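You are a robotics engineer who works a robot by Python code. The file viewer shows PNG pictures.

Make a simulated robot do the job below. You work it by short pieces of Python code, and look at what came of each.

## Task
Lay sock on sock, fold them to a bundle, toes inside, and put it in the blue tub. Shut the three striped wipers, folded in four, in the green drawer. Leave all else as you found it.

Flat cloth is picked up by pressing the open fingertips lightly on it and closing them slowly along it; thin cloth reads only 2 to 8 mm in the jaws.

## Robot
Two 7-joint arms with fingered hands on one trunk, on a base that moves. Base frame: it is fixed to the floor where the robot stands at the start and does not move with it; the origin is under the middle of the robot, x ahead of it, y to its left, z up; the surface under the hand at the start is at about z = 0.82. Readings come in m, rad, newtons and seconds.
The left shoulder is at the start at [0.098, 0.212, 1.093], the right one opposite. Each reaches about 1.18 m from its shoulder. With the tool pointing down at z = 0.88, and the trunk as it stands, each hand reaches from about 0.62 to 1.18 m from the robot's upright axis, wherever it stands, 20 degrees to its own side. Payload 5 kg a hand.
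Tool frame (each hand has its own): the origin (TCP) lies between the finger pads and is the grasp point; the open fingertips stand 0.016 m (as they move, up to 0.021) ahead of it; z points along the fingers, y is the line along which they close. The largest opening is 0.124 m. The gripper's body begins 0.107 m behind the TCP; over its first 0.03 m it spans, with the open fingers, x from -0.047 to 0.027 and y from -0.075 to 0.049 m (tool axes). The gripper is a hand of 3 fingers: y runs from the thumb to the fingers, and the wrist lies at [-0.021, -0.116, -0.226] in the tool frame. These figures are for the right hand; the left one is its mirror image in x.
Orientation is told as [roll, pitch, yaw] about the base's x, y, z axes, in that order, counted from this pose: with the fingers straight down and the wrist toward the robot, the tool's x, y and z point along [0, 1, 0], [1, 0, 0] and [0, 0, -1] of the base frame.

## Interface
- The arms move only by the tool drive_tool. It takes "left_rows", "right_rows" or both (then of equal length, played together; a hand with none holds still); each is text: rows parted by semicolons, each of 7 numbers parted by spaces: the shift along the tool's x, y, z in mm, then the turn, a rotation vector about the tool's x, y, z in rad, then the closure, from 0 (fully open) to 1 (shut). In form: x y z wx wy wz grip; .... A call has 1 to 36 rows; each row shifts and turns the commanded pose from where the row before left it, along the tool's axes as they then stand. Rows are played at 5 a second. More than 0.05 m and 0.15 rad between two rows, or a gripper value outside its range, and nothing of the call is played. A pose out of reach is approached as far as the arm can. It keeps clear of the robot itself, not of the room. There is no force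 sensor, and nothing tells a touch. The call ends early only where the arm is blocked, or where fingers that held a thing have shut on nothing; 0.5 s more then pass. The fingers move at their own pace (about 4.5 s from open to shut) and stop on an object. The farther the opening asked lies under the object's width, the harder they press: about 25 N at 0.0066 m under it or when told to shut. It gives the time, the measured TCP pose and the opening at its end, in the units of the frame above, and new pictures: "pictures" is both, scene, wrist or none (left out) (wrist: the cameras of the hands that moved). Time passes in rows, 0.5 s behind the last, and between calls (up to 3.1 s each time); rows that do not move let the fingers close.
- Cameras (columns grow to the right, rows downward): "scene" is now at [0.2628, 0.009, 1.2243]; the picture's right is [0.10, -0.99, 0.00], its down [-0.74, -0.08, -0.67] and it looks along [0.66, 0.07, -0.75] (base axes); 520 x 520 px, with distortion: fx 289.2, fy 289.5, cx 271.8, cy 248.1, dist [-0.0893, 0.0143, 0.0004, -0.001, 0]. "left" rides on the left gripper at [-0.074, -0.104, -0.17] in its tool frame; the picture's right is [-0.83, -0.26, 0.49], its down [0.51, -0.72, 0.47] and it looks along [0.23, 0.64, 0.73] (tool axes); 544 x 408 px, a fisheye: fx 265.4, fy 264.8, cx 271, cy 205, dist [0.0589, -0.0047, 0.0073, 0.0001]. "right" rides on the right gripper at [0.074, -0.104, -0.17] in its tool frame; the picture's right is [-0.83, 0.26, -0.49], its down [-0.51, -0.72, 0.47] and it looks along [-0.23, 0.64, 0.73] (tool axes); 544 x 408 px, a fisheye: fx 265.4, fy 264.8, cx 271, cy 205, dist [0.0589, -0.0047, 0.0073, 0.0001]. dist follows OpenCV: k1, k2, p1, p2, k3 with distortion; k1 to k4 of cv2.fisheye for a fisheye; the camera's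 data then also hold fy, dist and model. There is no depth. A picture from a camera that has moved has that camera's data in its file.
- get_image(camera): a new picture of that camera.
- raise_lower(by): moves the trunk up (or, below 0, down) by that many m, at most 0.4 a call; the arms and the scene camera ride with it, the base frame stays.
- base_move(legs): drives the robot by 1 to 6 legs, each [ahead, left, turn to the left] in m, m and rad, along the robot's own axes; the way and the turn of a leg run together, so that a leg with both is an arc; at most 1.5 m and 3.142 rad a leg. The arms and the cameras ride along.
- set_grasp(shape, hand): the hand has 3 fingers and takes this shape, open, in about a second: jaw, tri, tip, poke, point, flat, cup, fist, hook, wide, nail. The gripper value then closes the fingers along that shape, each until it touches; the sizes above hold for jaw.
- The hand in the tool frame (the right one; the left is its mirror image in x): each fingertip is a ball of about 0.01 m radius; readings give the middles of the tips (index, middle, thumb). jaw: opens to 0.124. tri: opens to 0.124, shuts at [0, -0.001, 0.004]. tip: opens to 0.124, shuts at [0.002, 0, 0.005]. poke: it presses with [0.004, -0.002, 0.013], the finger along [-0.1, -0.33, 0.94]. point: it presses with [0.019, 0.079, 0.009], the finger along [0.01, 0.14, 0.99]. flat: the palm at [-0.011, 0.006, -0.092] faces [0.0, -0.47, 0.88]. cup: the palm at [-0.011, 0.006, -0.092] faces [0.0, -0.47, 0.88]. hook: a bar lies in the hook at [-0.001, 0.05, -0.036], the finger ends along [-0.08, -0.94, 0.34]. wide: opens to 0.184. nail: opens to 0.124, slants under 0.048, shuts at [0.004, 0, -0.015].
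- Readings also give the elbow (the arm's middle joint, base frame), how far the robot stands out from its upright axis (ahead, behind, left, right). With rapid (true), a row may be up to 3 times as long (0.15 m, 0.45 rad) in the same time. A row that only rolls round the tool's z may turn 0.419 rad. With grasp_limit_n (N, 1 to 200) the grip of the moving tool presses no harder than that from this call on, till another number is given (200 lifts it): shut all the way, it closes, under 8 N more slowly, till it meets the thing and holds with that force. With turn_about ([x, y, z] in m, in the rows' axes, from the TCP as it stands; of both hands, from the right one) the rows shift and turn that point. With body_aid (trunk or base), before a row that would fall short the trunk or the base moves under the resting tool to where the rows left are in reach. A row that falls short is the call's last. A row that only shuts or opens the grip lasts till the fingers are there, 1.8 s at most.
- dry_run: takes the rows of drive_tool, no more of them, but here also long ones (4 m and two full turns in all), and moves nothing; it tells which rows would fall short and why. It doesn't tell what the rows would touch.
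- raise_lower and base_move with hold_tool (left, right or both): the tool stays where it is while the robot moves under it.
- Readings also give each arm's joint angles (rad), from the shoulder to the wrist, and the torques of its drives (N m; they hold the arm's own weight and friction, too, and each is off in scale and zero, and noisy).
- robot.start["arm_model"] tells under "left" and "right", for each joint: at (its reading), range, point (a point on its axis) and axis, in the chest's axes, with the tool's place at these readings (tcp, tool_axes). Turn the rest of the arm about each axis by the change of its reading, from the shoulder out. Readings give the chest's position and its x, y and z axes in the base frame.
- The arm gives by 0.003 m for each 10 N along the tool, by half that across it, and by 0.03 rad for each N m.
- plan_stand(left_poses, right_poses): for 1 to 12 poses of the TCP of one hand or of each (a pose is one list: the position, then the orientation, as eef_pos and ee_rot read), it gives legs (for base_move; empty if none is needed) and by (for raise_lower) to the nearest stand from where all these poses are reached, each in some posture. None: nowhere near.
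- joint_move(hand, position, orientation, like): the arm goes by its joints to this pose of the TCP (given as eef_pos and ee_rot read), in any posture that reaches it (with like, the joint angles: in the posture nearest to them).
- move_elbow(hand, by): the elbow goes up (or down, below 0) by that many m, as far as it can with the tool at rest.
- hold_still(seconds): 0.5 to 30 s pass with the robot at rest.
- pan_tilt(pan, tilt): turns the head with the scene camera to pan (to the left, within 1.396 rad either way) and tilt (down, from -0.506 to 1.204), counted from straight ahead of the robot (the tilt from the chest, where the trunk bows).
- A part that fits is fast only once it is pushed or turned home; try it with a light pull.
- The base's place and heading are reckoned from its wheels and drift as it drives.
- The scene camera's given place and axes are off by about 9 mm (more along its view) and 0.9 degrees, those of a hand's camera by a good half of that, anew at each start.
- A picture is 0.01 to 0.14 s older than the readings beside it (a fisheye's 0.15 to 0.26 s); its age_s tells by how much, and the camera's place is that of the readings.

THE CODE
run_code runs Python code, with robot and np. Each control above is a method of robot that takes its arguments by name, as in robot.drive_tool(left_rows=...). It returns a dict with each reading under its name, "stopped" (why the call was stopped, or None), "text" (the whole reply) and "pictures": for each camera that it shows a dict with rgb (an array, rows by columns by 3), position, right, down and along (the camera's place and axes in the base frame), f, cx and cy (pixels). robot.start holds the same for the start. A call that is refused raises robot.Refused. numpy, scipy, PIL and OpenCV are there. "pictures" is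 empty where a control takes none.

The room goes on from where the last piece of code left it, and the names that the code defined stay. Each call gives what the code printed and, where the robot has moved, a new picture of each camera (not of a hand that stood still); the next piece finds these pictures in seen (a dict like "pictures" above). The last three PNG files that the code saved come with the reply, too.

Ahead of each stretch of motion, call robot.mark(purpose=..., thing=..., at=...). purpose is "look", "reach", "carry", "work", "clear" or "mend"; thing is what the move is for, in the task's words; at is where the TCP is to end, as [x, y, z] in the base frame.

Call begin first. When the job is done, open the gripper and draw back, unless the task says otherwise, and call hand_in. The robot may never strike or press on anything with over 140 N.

Request:
begin()

```text
The code runs in /workdir/runs/start0.
time: 0.0
left_eef_pos: [0.65, 0.2374, 0.9281]
left_ee_rot: [0.0, 0.01, 0.0]
left_gripper_width: 0.1238
left_shape: jaw
left_fingertips: [[-0.0088, 0.0706, 0.0042], [0.0162, 0.0729, 0.0059], [0.0003, -0.0718, 0.0028]]
left_joint angles: [1.592, 1.009, -0.696, 2.293, 0.979, -1.707, 0.967]
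left_joint torques: [30.18, 16.36, 13.66, 1.75, -1.02, 0.89, 0.14]
left_elbow: [0.339, 0.6041, 0.9599]
right_eef_pos: [0.7487, -0.2356, 0.859]
right_ee_rot: [0.0, -0.005, 0.003]
right_gripper_width: 0.1238
right_shape: jaw
right_fingertips: [[0.0098, 0.071, 0.0038], [-0.0156, 0.0721, 0.0059], [-0.0001, -0.0714, 0.0014]]
right_joint angles: [1.597, 0.932, -0.845, 2.061, -2.304, 1.517, -2.264]
right_joint torques: [29.83, 10.09, 15.95, 7.6, -0.94, -0.36, -0.05]
right_elbow: [0.3639, -0.58, 0.9389]
trunk travel left (down, up): [-0.282, 0.282]
robot x, y, heading: [-0.0026, 0.0002, 0.001]
stands out: [0.84, 0.3, 0.7, 0.67]
chest position: [0.0815, -0.0001, 1.1045]
chest axes: [[0.8107, 0.0, -0.5855], [0.0, 1.0, 0.0], [0.5855, 0.0, 0.8107]]
head pan, tilt: [0.103, 0.841]
at 0 s; pictures: scene, right, left
```

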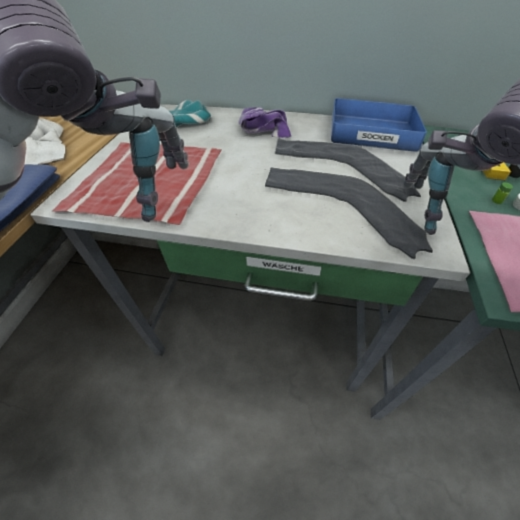

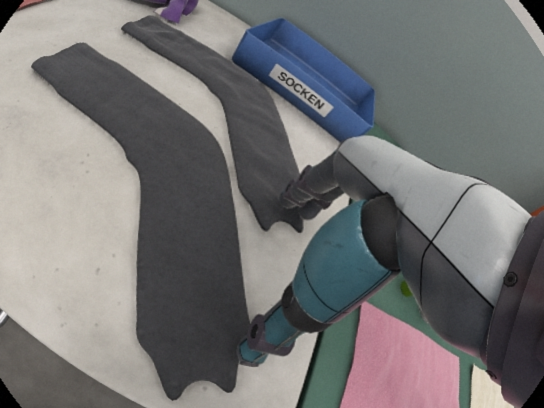

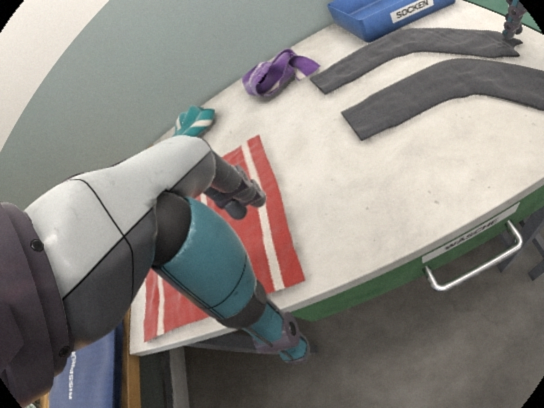

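```python
import numpy as np, cv2, json
from PIL import Image
print(robot.start.keys())
for k,v in robot.start['pictures'].items():
    print(k,{a:(b if a!='rgb' else b.shape) for a,b in v.items()})
print(robot.start['arm_model'])
print([m for m in dir(robot) if not m.startswith('_')])
def save(img,name,scale=2,box=None):
    im=Image.fromarray(np.asarray(img).astype(np.uint8))
    if box: im=im.crop(box)
    im=im.resize((int(im.width*scale),int(im.height*scale)),Image.LANCZOS)
    im.save(name)
P=robot.start['pictures']
save(P['scene']['rgb'],'s.png',3,(0,60,520,340))
save(P['left']['rgb'],'l.png',2)
save(P['right']['rgb'],'r.png',2)
```

```text
dict_keys(['stopped', 'text', 'time', 'left_eef_pos', 'left_ee_rot', 'left_gripper_width', 'left_shape', 'left_fingertips', 'left_joint angles', 'left_joint torques', 'left_elbow', 'right_eef_pos', 'right_ee_rot', 'right_gripper_width', 'right_shape', 'right_fingertips', 'right_joint angles', 'right_joint torques', 'right_elbow', 'trunk travel left (down, up)', 'robot x, y, heading', 'stands out', 'chest position', 'chest axes', 'head pan, tilt', 'pictures', 'arm_model'])
scene {'position': array([0.2628, 0.009 , 1.2243]), 'right': array([ 0.1029, -0.9947,  0.    ]), 'down': array([-0.7416, -0.0767, -0.6664]), 'along': array([ 0.6629,  0.0686, -0.7456]), 'f': 289.2, 'cx': 271.8, 'cy': 248.1, 'fy': 289.5, 'dist': array([-0.0893,  0.0143,  0.0004, -0.001 ,  0.    ]), 'model': 'radial', 'age_s': 0.047, 'rgb': (520, 520, 3)}
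right {'position': array([ 0.6436, -0.162 ,  1.0271]), 'right': array([ 0.263 , -0.8284,  0.4946]), 'down': array([-0.7167, -0.5109, -0.4747]), 'along': array([ 0.6459, -0.2296, -0.7281]), 'f': 265.4, 'cx': 271.0, 'cy': 205.0, 'fy': 264.8, 'dist': array([ 0.0589, -0.0047,  0.0073,  0.0001]), 'model': 'fisheye', 'age_s': 0.208, 'rgb': (408, 544, 3)}
left {'position': array([0.5487, 0.1634, 1.0997]), 'right': array([-0.2662, -0.8307, -0.489 ]), 'down': array([-0.727 ,  0.5061, -0.4642]), 'along': array([ 0.633 ,  0.2319, -0.7386]), 'f': 265.4, 'cx': 271.0, 'cy': 205.0, 'fy': 264.8, 'dist': array([ 0.0589, -0.0047,  0.0073,  0.0001]), 'model': 'fisheye', 'age_s': 0.188, 'rgb': (408, 544, 3)}
{'left': {'at': [1.59226, 1.00932, -0.69604, 2.29266, 0.9793, -1.70623, 0.96674], 'range': [[-1.15192, 2.96706], [-0.40143, 2.56563], [-2.56563, 2.56563], [0.03491, 2.51327], [-2.86234, 2.86234], [-2.00713, 2.00713], [-3.00197, 3.00197]], 'point': [[0.02, 0.1279, 0.0], [0.02, 0.2117, 0.0], [0.0964, 0.3332, 0.0016], [0.2936, 0.6044, 0.0335], [0.3265, 0.5039, 0.1338], [0.3395, 0.259, 0.3071], [0.3918, 0.259, 0.2903]], 'axis': [[0.0, -1.0, 0.0], [-0.0215, 0.0, 0.9998], [-0.5324, -0.8464, -0.0115], [0.6632, -0.4086, -0.6271], [-0.0431, 0.8156, -0.5771], [-0.2505, -0.568, -0.784], [-0.9525, -0.0003, 0.3045]], 'slides': [False, False, False, False, False, False, False], 'tcp': [0.5642, 0.2377, 0.1898], 'tool_axes': [[-0.0004, 1.0, 0.0], [0.8164, 0.0003, 0.5774], [0.5774, 0.0002, -0.8164]]}, 'right': {'at': [1.59645, 0.93288, -0.84404, 2.06088, -2.30331, 1.51634, -2.26334], 'range': [[-1.15192, 2.96706], [-0.40143, 2.56563], [-2.56563, 2.56563], [0.03491, 2.51327], [-2.86234, 2.86234], [-2.00713, 2.00713], [-3.00197, 3.00197]], 'point': [[0.02, -0.128, 0.0], [0.02, -0.2117, 0.0], [0.1055, -0.327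, 0.0022], [0.3258, -0.58, 0.0317], [0.3876, -0.4891, 0.1274], [0.458, -0.2576, 0.3053], [0.5106, -0.2575, 0.2893]], 'axis': [[0.0, -1.0, 0.0], [0.0256, 0.0, -0.9997], [0.5954, -0.8033, 0.0152], [-0.5527, -0.3957, 0.7334], [0.2343, 0.7708, 0.5924], [-0.225, 0.6358, -0.7383], [0.9571, 0.0023, -0.2896]], 'slides': [False, False, False, False, False, False, False], 'tcp': [0.6844, -0.2358, 0.1915], 'tool_axes': [[-0.0032, 1.0, -0.0026], [0.8073, 0.0042, 0.5901], [0.5901, -0.0002, -0.8073]]}}
['Refused', 'start']
at 0 s; pictures: s.png, l.png, r.png
```

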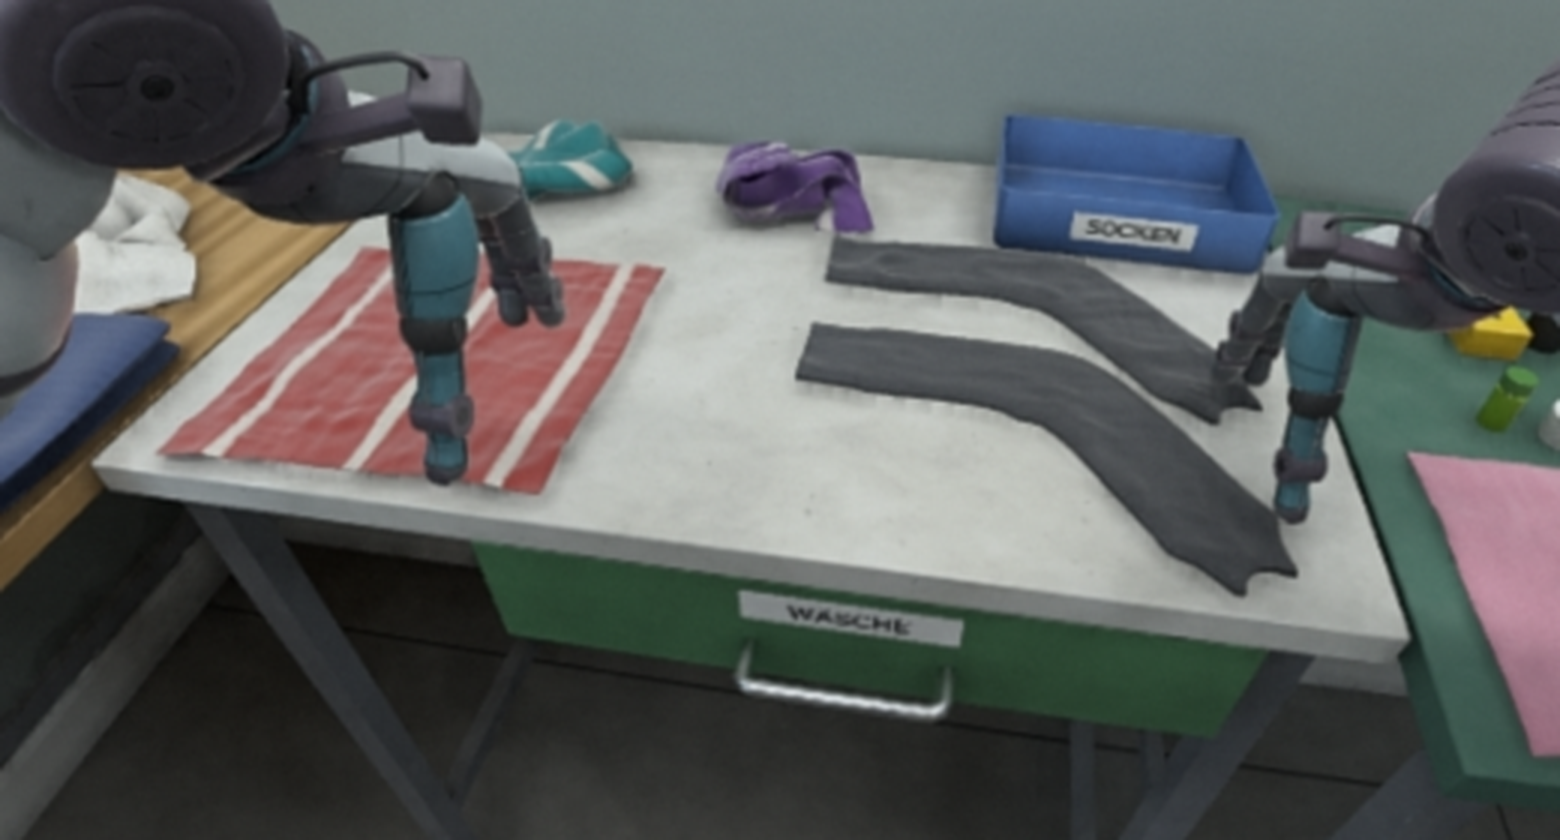

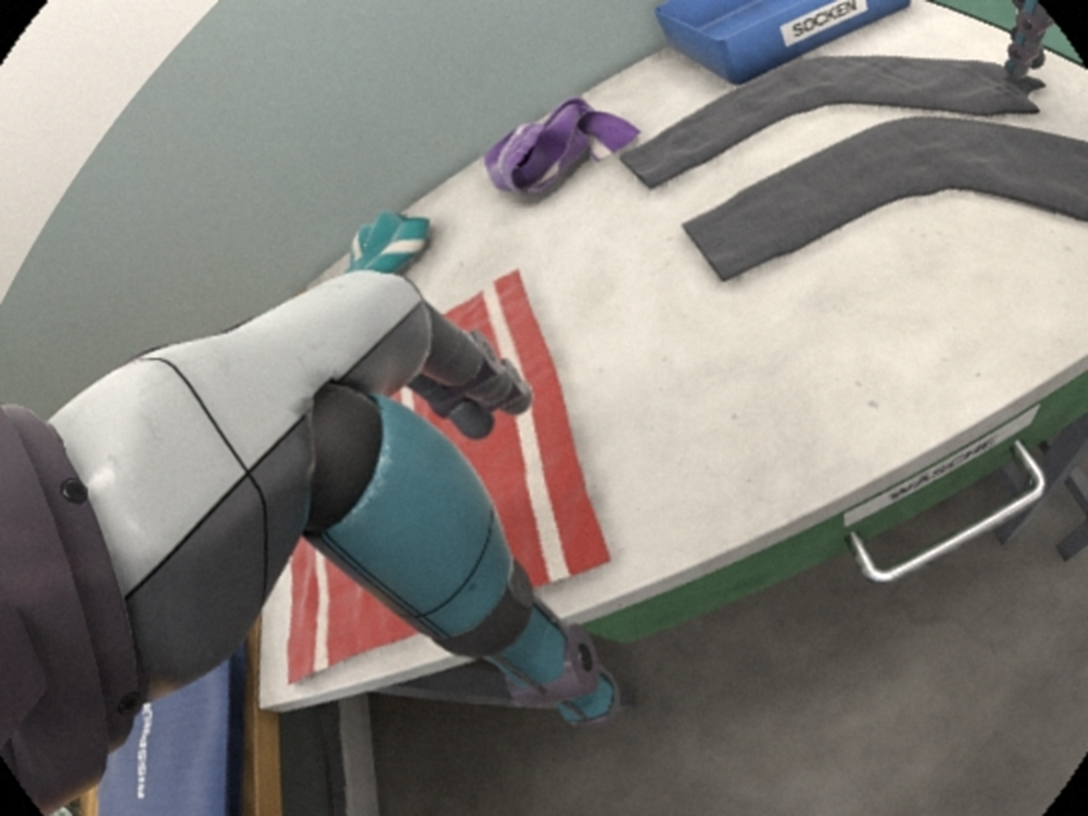

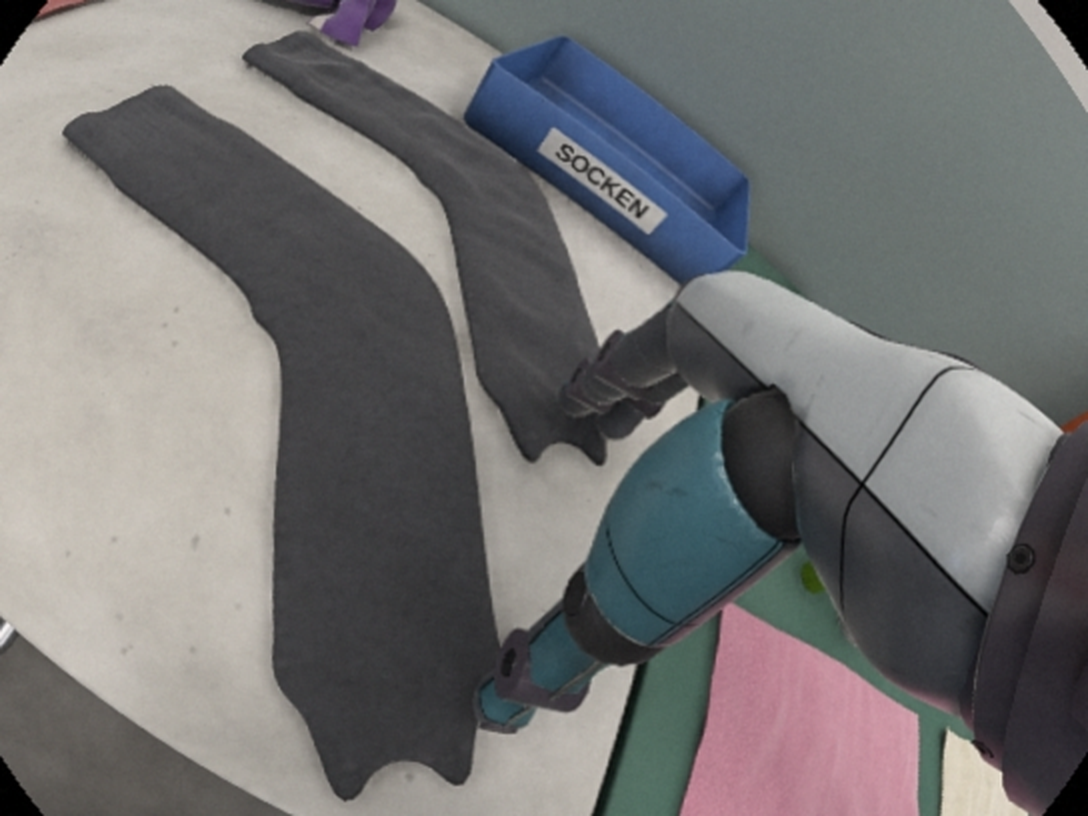

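```python
from scipy.spatial.transform import Rotation as Rot
def project(c,X):
    X=np.asarray(X,float).reshape(-1,3)-c['position']
    x=X@c['right'];y=X@c['down'];z=X@c['along']
    k=np.asarray(c['dist'])
    if c['model']=='fisheye':
        r=np.hypot(x,y);th=np.arctan2(r,z)
        td=th*(1+k[0]*th**2+k[1]*th**4+k[2]*th**6+k[3]*th**8)
        s=td/np.maximum(r,1e-9); a=x*s;b=y*s
    else:
        z=np.where(z<1e-3,1e-3,z)
        a=x/z;b=y/z;r2=a*a+b*b
        d=1+k[0]*r2+k[1]*r2**2+k[4]*r2**3
        a,b=a*d+2*k[2]*a*b+k[3]*(r2+2*a*a),b*d+k[2]*(r2+2*b*b)+2*k[3]*a*b
    return np.stack([a*c['f']+c['cx'],b*c['fy']+c['cy']],-1)
def ray(c,uv):
    uv=np.asarray(uv,float).reshape(-1,1,2)
    K=np.array([[c['f'],0,c['cx']],[0,c['fy'],c['cy']],[0,0,1.]])
    if c['model']=='fisheye':
        k=np.asarray(c['dist']);a=(uv[:,0,0]-c['cx'])/c['f'];b=(uv[:,0,1]-c['cy'])/c['fy']
        td=np.hypot(a,b);th=td.copy()
        for i in range(20):
            f=th*(1+k[0]*th**2+k[1]*th**4+k[2]*th**6+k[3]*th**8)-td
            df=1+3*k[0]*th**2+5*k[1]*th**4+7*k[2]*th**6+9*k[3]*th**8
            th-=f/df
        s=np.sin(th)/np.maximum(td,1e-9)
        d=np.stack([a*s,b*s,np.cos(th)],-1)
    else:
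        n=cv2.undistortPointsIter(uv,K,np.asarray(c['dist']),None,None,(3,50,1e-9))[:,0]
        d=np.c_[n,np.ones(len(n))]; d/=np.linalg.norm(d,axis=1,keepdims=True)
    return d@np.array([c['right'],c['down'],c['along']])
def onz(c,uv,z):
    d=ray(c,uv);t=(z-c['position'][2])/d[:,2]
    return c['position']+d*t[:,None]
def tri(obs):
    A=np.zeros((3,3));b=np.zeros(3);L=[]
    for c,uv in obs:
        d=ray(c,uv)[0];M=np.eye(3)-np.outer(d,d);A+=M;b+=M@c['position'];L.append((M,c['position']))
    X=np.linalg.solve(A,b)
    return X,[round(float(np.linalg.norm(M@(X-p))),4) for M,p in L]
ZT=0.82
def top(c,name=None,xr=(0.5,1.2),yr=(-0.45,0.65),z=None,ppm=1200,grid=0.05,pts=None):
    z=ZT if z is None else z
    H=int((xr[1]-xr[0])*ppm);W=int((yr[1]-yr[0])*ppm)
    X,Y=np.meshgrid(xr[1]-(np.arange(H)+.5)/ppm,yr[1]-(np.arange(W)+.5)/ppm,indexing='ij')
    uv=project(c,np.stack([X,Y,np.full_like(X,z)],-1)).reshape(H,W,2).astype(np.float32)
    im=cv2.remap(np.ascontiguousarray(c['rgb']),uv[...,0],uv[...,1],cv2.INTER_CUBIC)
    if name is None: return im
    if grid:
        ov=im.copy()
        for x in np.arange(np.ceil(xr[0]/grid)*grid,xr[1],grid):
            r=int((xr[1]-x)*ppm);cv2.line(ov,(0,r),(W,r),(255,255,0),1)
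        for y in np.arange(np.ceil(yr[0]/grid)*grid,yr[1],grid):
            r=int((yr[1]-y)*ppm);cv2.line(ov,(r,0),(r,H),(255,255,0),1)
        im=cv2.addWeighted(ov,0.35,im,0.65,0)
        for x in np.arange(np.ceil(xr[0]/grid)*grid,xr[1],grid):
            r=int((xr[1]-x)*ppm);cv2.putText(im,'%.2f'%x,(2,r-2),0,0.42,(255,0,255),1,cv2.LINE_AA)
        for y in np.arange(np.ceil(yr[0]/grid)*grid,yr[1],grid):
            r=int((yr[1]-y)*ppm);cv2.putText(im,'%.2f'%y,(r-14,12),0,0.42,(255,0,255),1,cv2.LINE_AA)
    if pts is not None:
        for p in pts:
            cv2.circle(im,(int((yr[1]-p[1])*ppm),int((xr[1]-p[0])*ppm)),4,(0,255,0),-1)
    Image.fromarray(im).save(name)
    return im
S0,L0,R0=P['scene'],P['left'],P['right']
top(S0,'ts.png');top(L0,'tl.png');top(R0,'tr.png')
# triangulate a few
print('near sock cuff near',tri([(S0,(796/3,60+376/3)),(L0,(724/2,281/2)),(R0,(63/2,132/2))]))
print('near sock cuff far',tri([(S0,(813/3,60+323/3)),(L0,(683/2,226/2)),(R0,(163/2,86/2))]))
print('red far right',tri([(S0,(665/3,60+268/3)),(L0,(518/2,269/2))]))
print('red near right',tri([(S0,(541/3,60+492/3)),(L0,(610/2,560/2))]))
print('red near left',tri([(S0,(158/3,60+453/3)),(L0,(289/2,685/2))]))
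print('toe1',tri([(S0,(1242/3,60+596/3)),(R0,(347/2,800/2))]))
print('toe2',tri([(S0,(1297/3,60+574/3)),(R0,(464/2,785/2))]))
print('handle L',tri([(S0,(745/3,60+685/3)),(L0,(876/2,577/2))]))
print('handle R',tri([(S0,(942/3,60+712/3)),(L0,(1040/2,488/2))]))
print('handle L root',tri([(S0,(750/3,60+645/3)),(L0,(853/2,535/2))]))
print('handle R root',tri([(S0,(946/3,60+668/3)),(L0,(1017/2,445/2))]))
```

```text
near sock cuff near (array([0.81306018, 0.08753041, 0.81870528]), [0.0069, 0.0084, 0.004])
near sock cuff far (array([0.88860746, 0.08231724, 0.81863569]), [0.0071, 0.0089, 0.0046])
red far right (array([0.96540564, 0.22441287, 0.81559093]), [0.0074, 0.0074])
red near right (array([0.66383216, 0.23993451, 0.82361232]), [0.0032, 0.0032])
red near left (array([0.67629731, 0.53688078, 0.82361794]), [0.0033, 0.0033])
toe1 (array([ 0.62337413, -0.21409725,  0.82044455]), [0.0047, 0.0047])
toe2 (array([ 0.64364197, -0.25379815,  0.82150719]), [0.0045, 0.0045])
handle L (array([0.60585365, 0.09951986, 0.69812165]), [0.0044, 0.0044])
handle R (array([ 0.59560952, -0.04140065,  0.69708689]), [0.0066, 0.0066])
handle L root (array([0.63953646, 0.09975634, 0.70188428]), [0.0033, 0.0033])
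handle R root (array([ 0.62983908, -0.04416866,  0.7033925 ]), [0.0057, 0.0057])
at 0 s; pictures: ts.png, tl.png, tr.png
```

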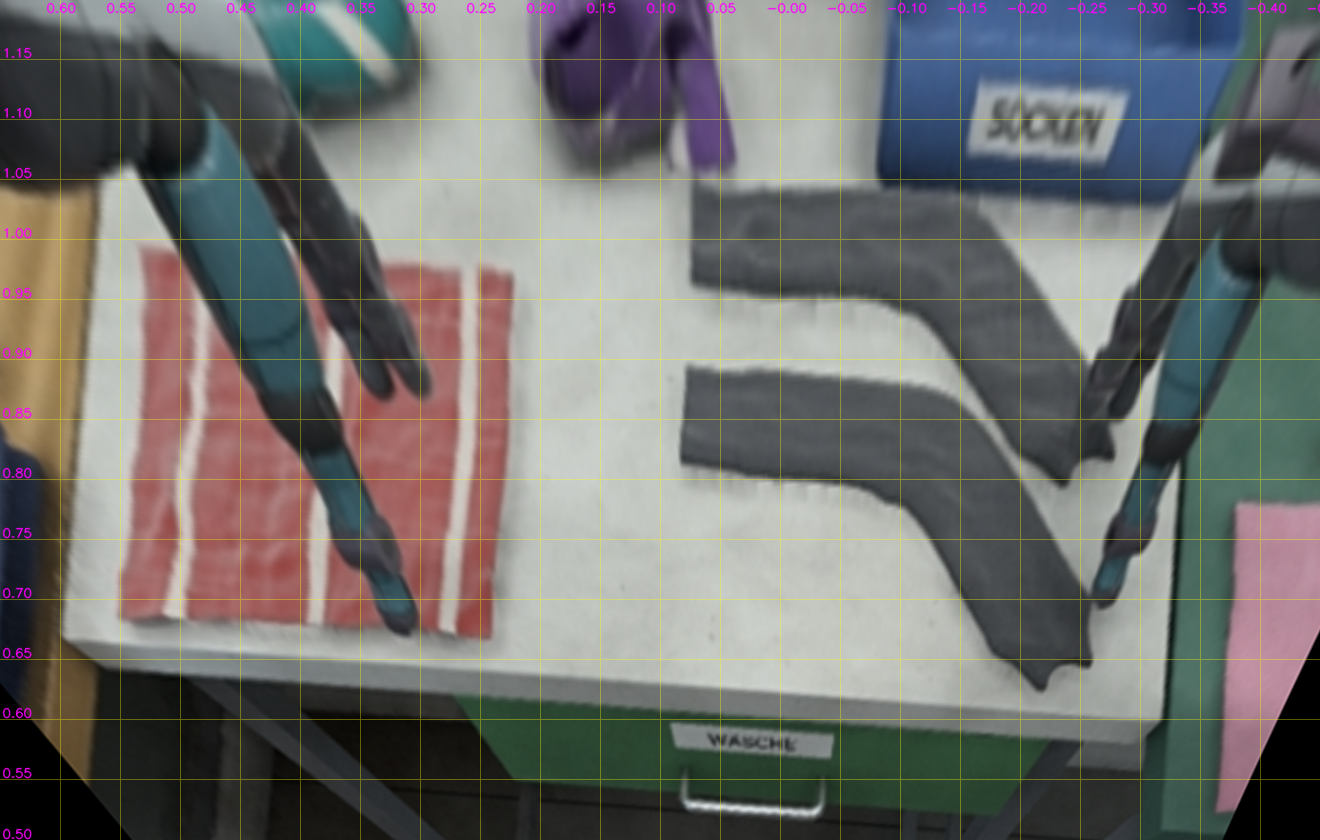

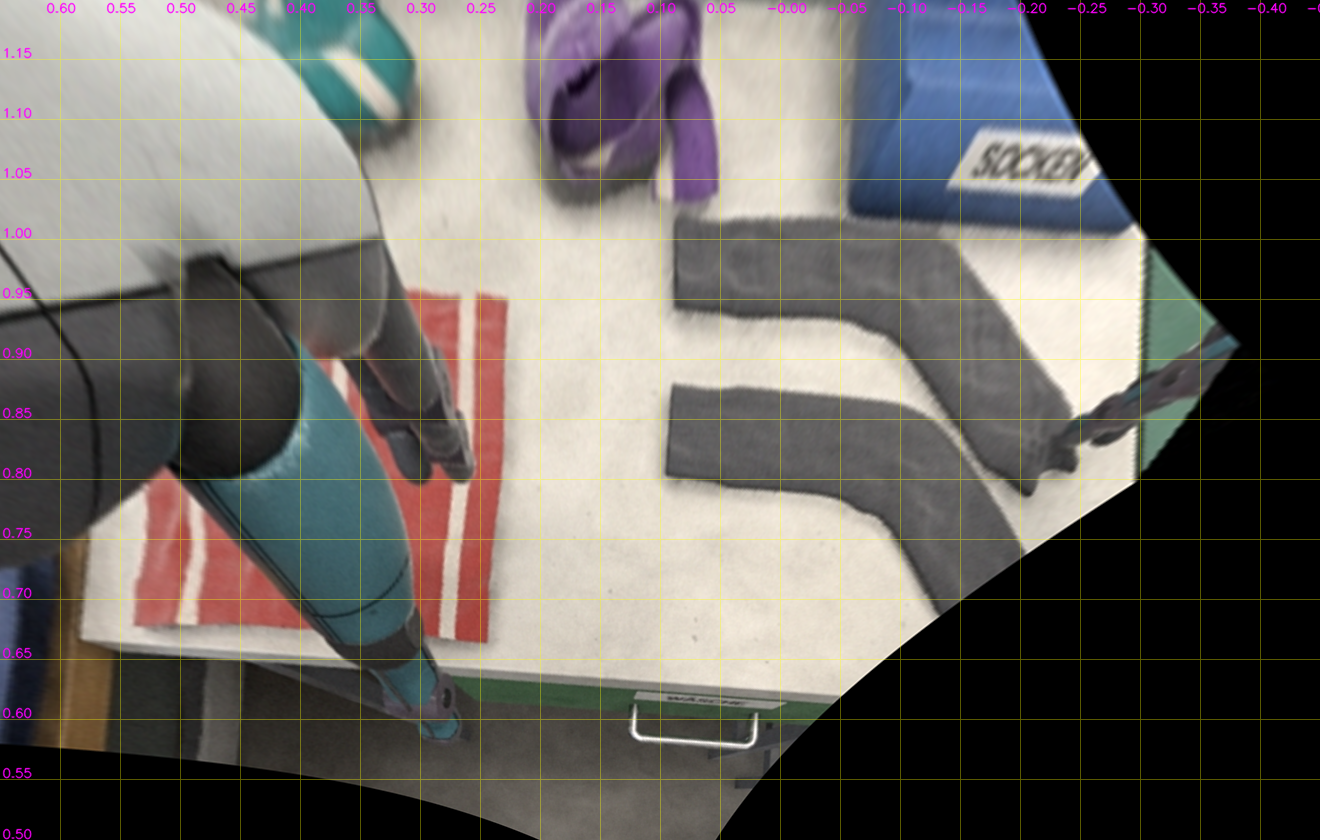

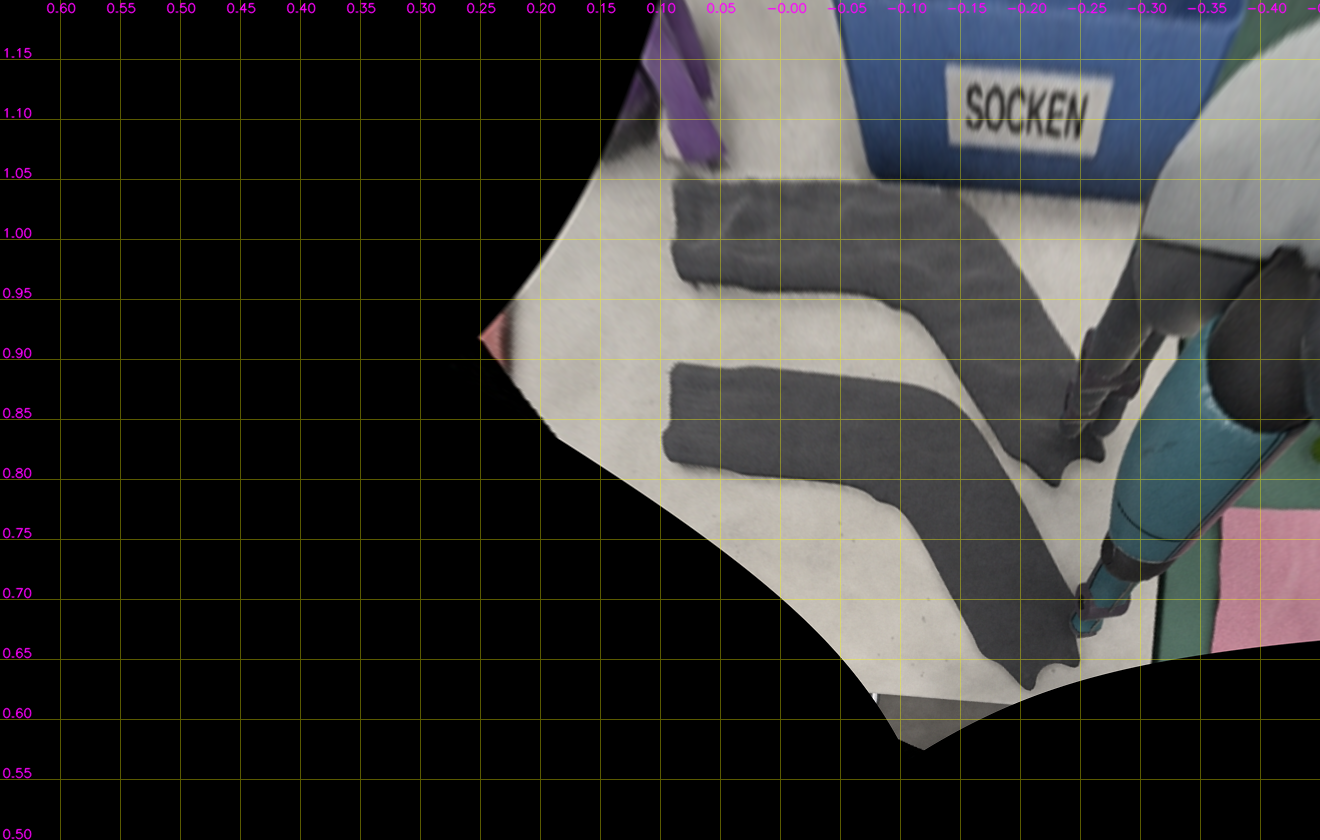

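```python
RB=np.array([[0,1,0],[1,0,0],[0,0,-1.]]).T
def R_of(rpy): return Rot.from_euler('xyz',rpy).as_matrix()@RB
def rpy_of(R): return Rot.from_matrix(R@RB.T).as_euler('xyz')
def tips(r,h):
    return np.array(r[h+'_eef_pos'])+np.array(r[h+'_fingertips'])@R_of(r[h+'_ee_rot']).T
def zoom(c,box,scale,pts=None,gain=1.0,step=10):
    x0,y0,x1,y1=box
    im=np.clip(c['rgb'][y0:y1,x0:x1].astype(float)*gain,0,255).astype(np.uint8)
    im=cv2.resize(im,None,fx=scale,fy=scale,interpolation=cv2.INTER_CUBIC)
    for x in range((x0//step+1)*step,x1,step):
        X=int((x-x0+.5)*scale);cv2.line(im,(X,0),(X,6),(255,255,0),1)
        if (x//step)%2==0: cv2.putText(im,str(x),(X-12,18),0,0.4,(255,255,0),1,cv2.LINE_AA)
    for y in range((y0//step+1)*step,y1,step):
        Y=int((y-y0+.5)*scale);cv2.line(im,(0,Y),(6,Y),(255,255,0),1)
        if (y//step)%2==0: cv2.putText(im,str(y),(8,Y+4),0,0.4,(255,255,0),1,cv2.LINE_AA)
    if pts is not None:
        for u,v in project(c,pts):
            cv2.circle(im,(int((u-x0+.5)*scale),int((v-y0+.5)*scale)),3,(0,255,0),-1)
    return im
def sv(im,name): Image.fromarray(im).save(name)
st=robot.start
T=np.r_[tips(st,'left'),tips(st,'right')]
a=zoom(S0,(20,120,240,250),6,T); b=zoom(S0,(255,90,475,310),6,T)
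sv(np.vstack([a,b]),'s.png')
sv(zoom(L0,(110,0,544,370),4,T),'l.png')
sv(zoom(R0,(0,0,400,408),4,T),'r.png')
```

```text
at 0 s; pictures: l.png, r.png
```

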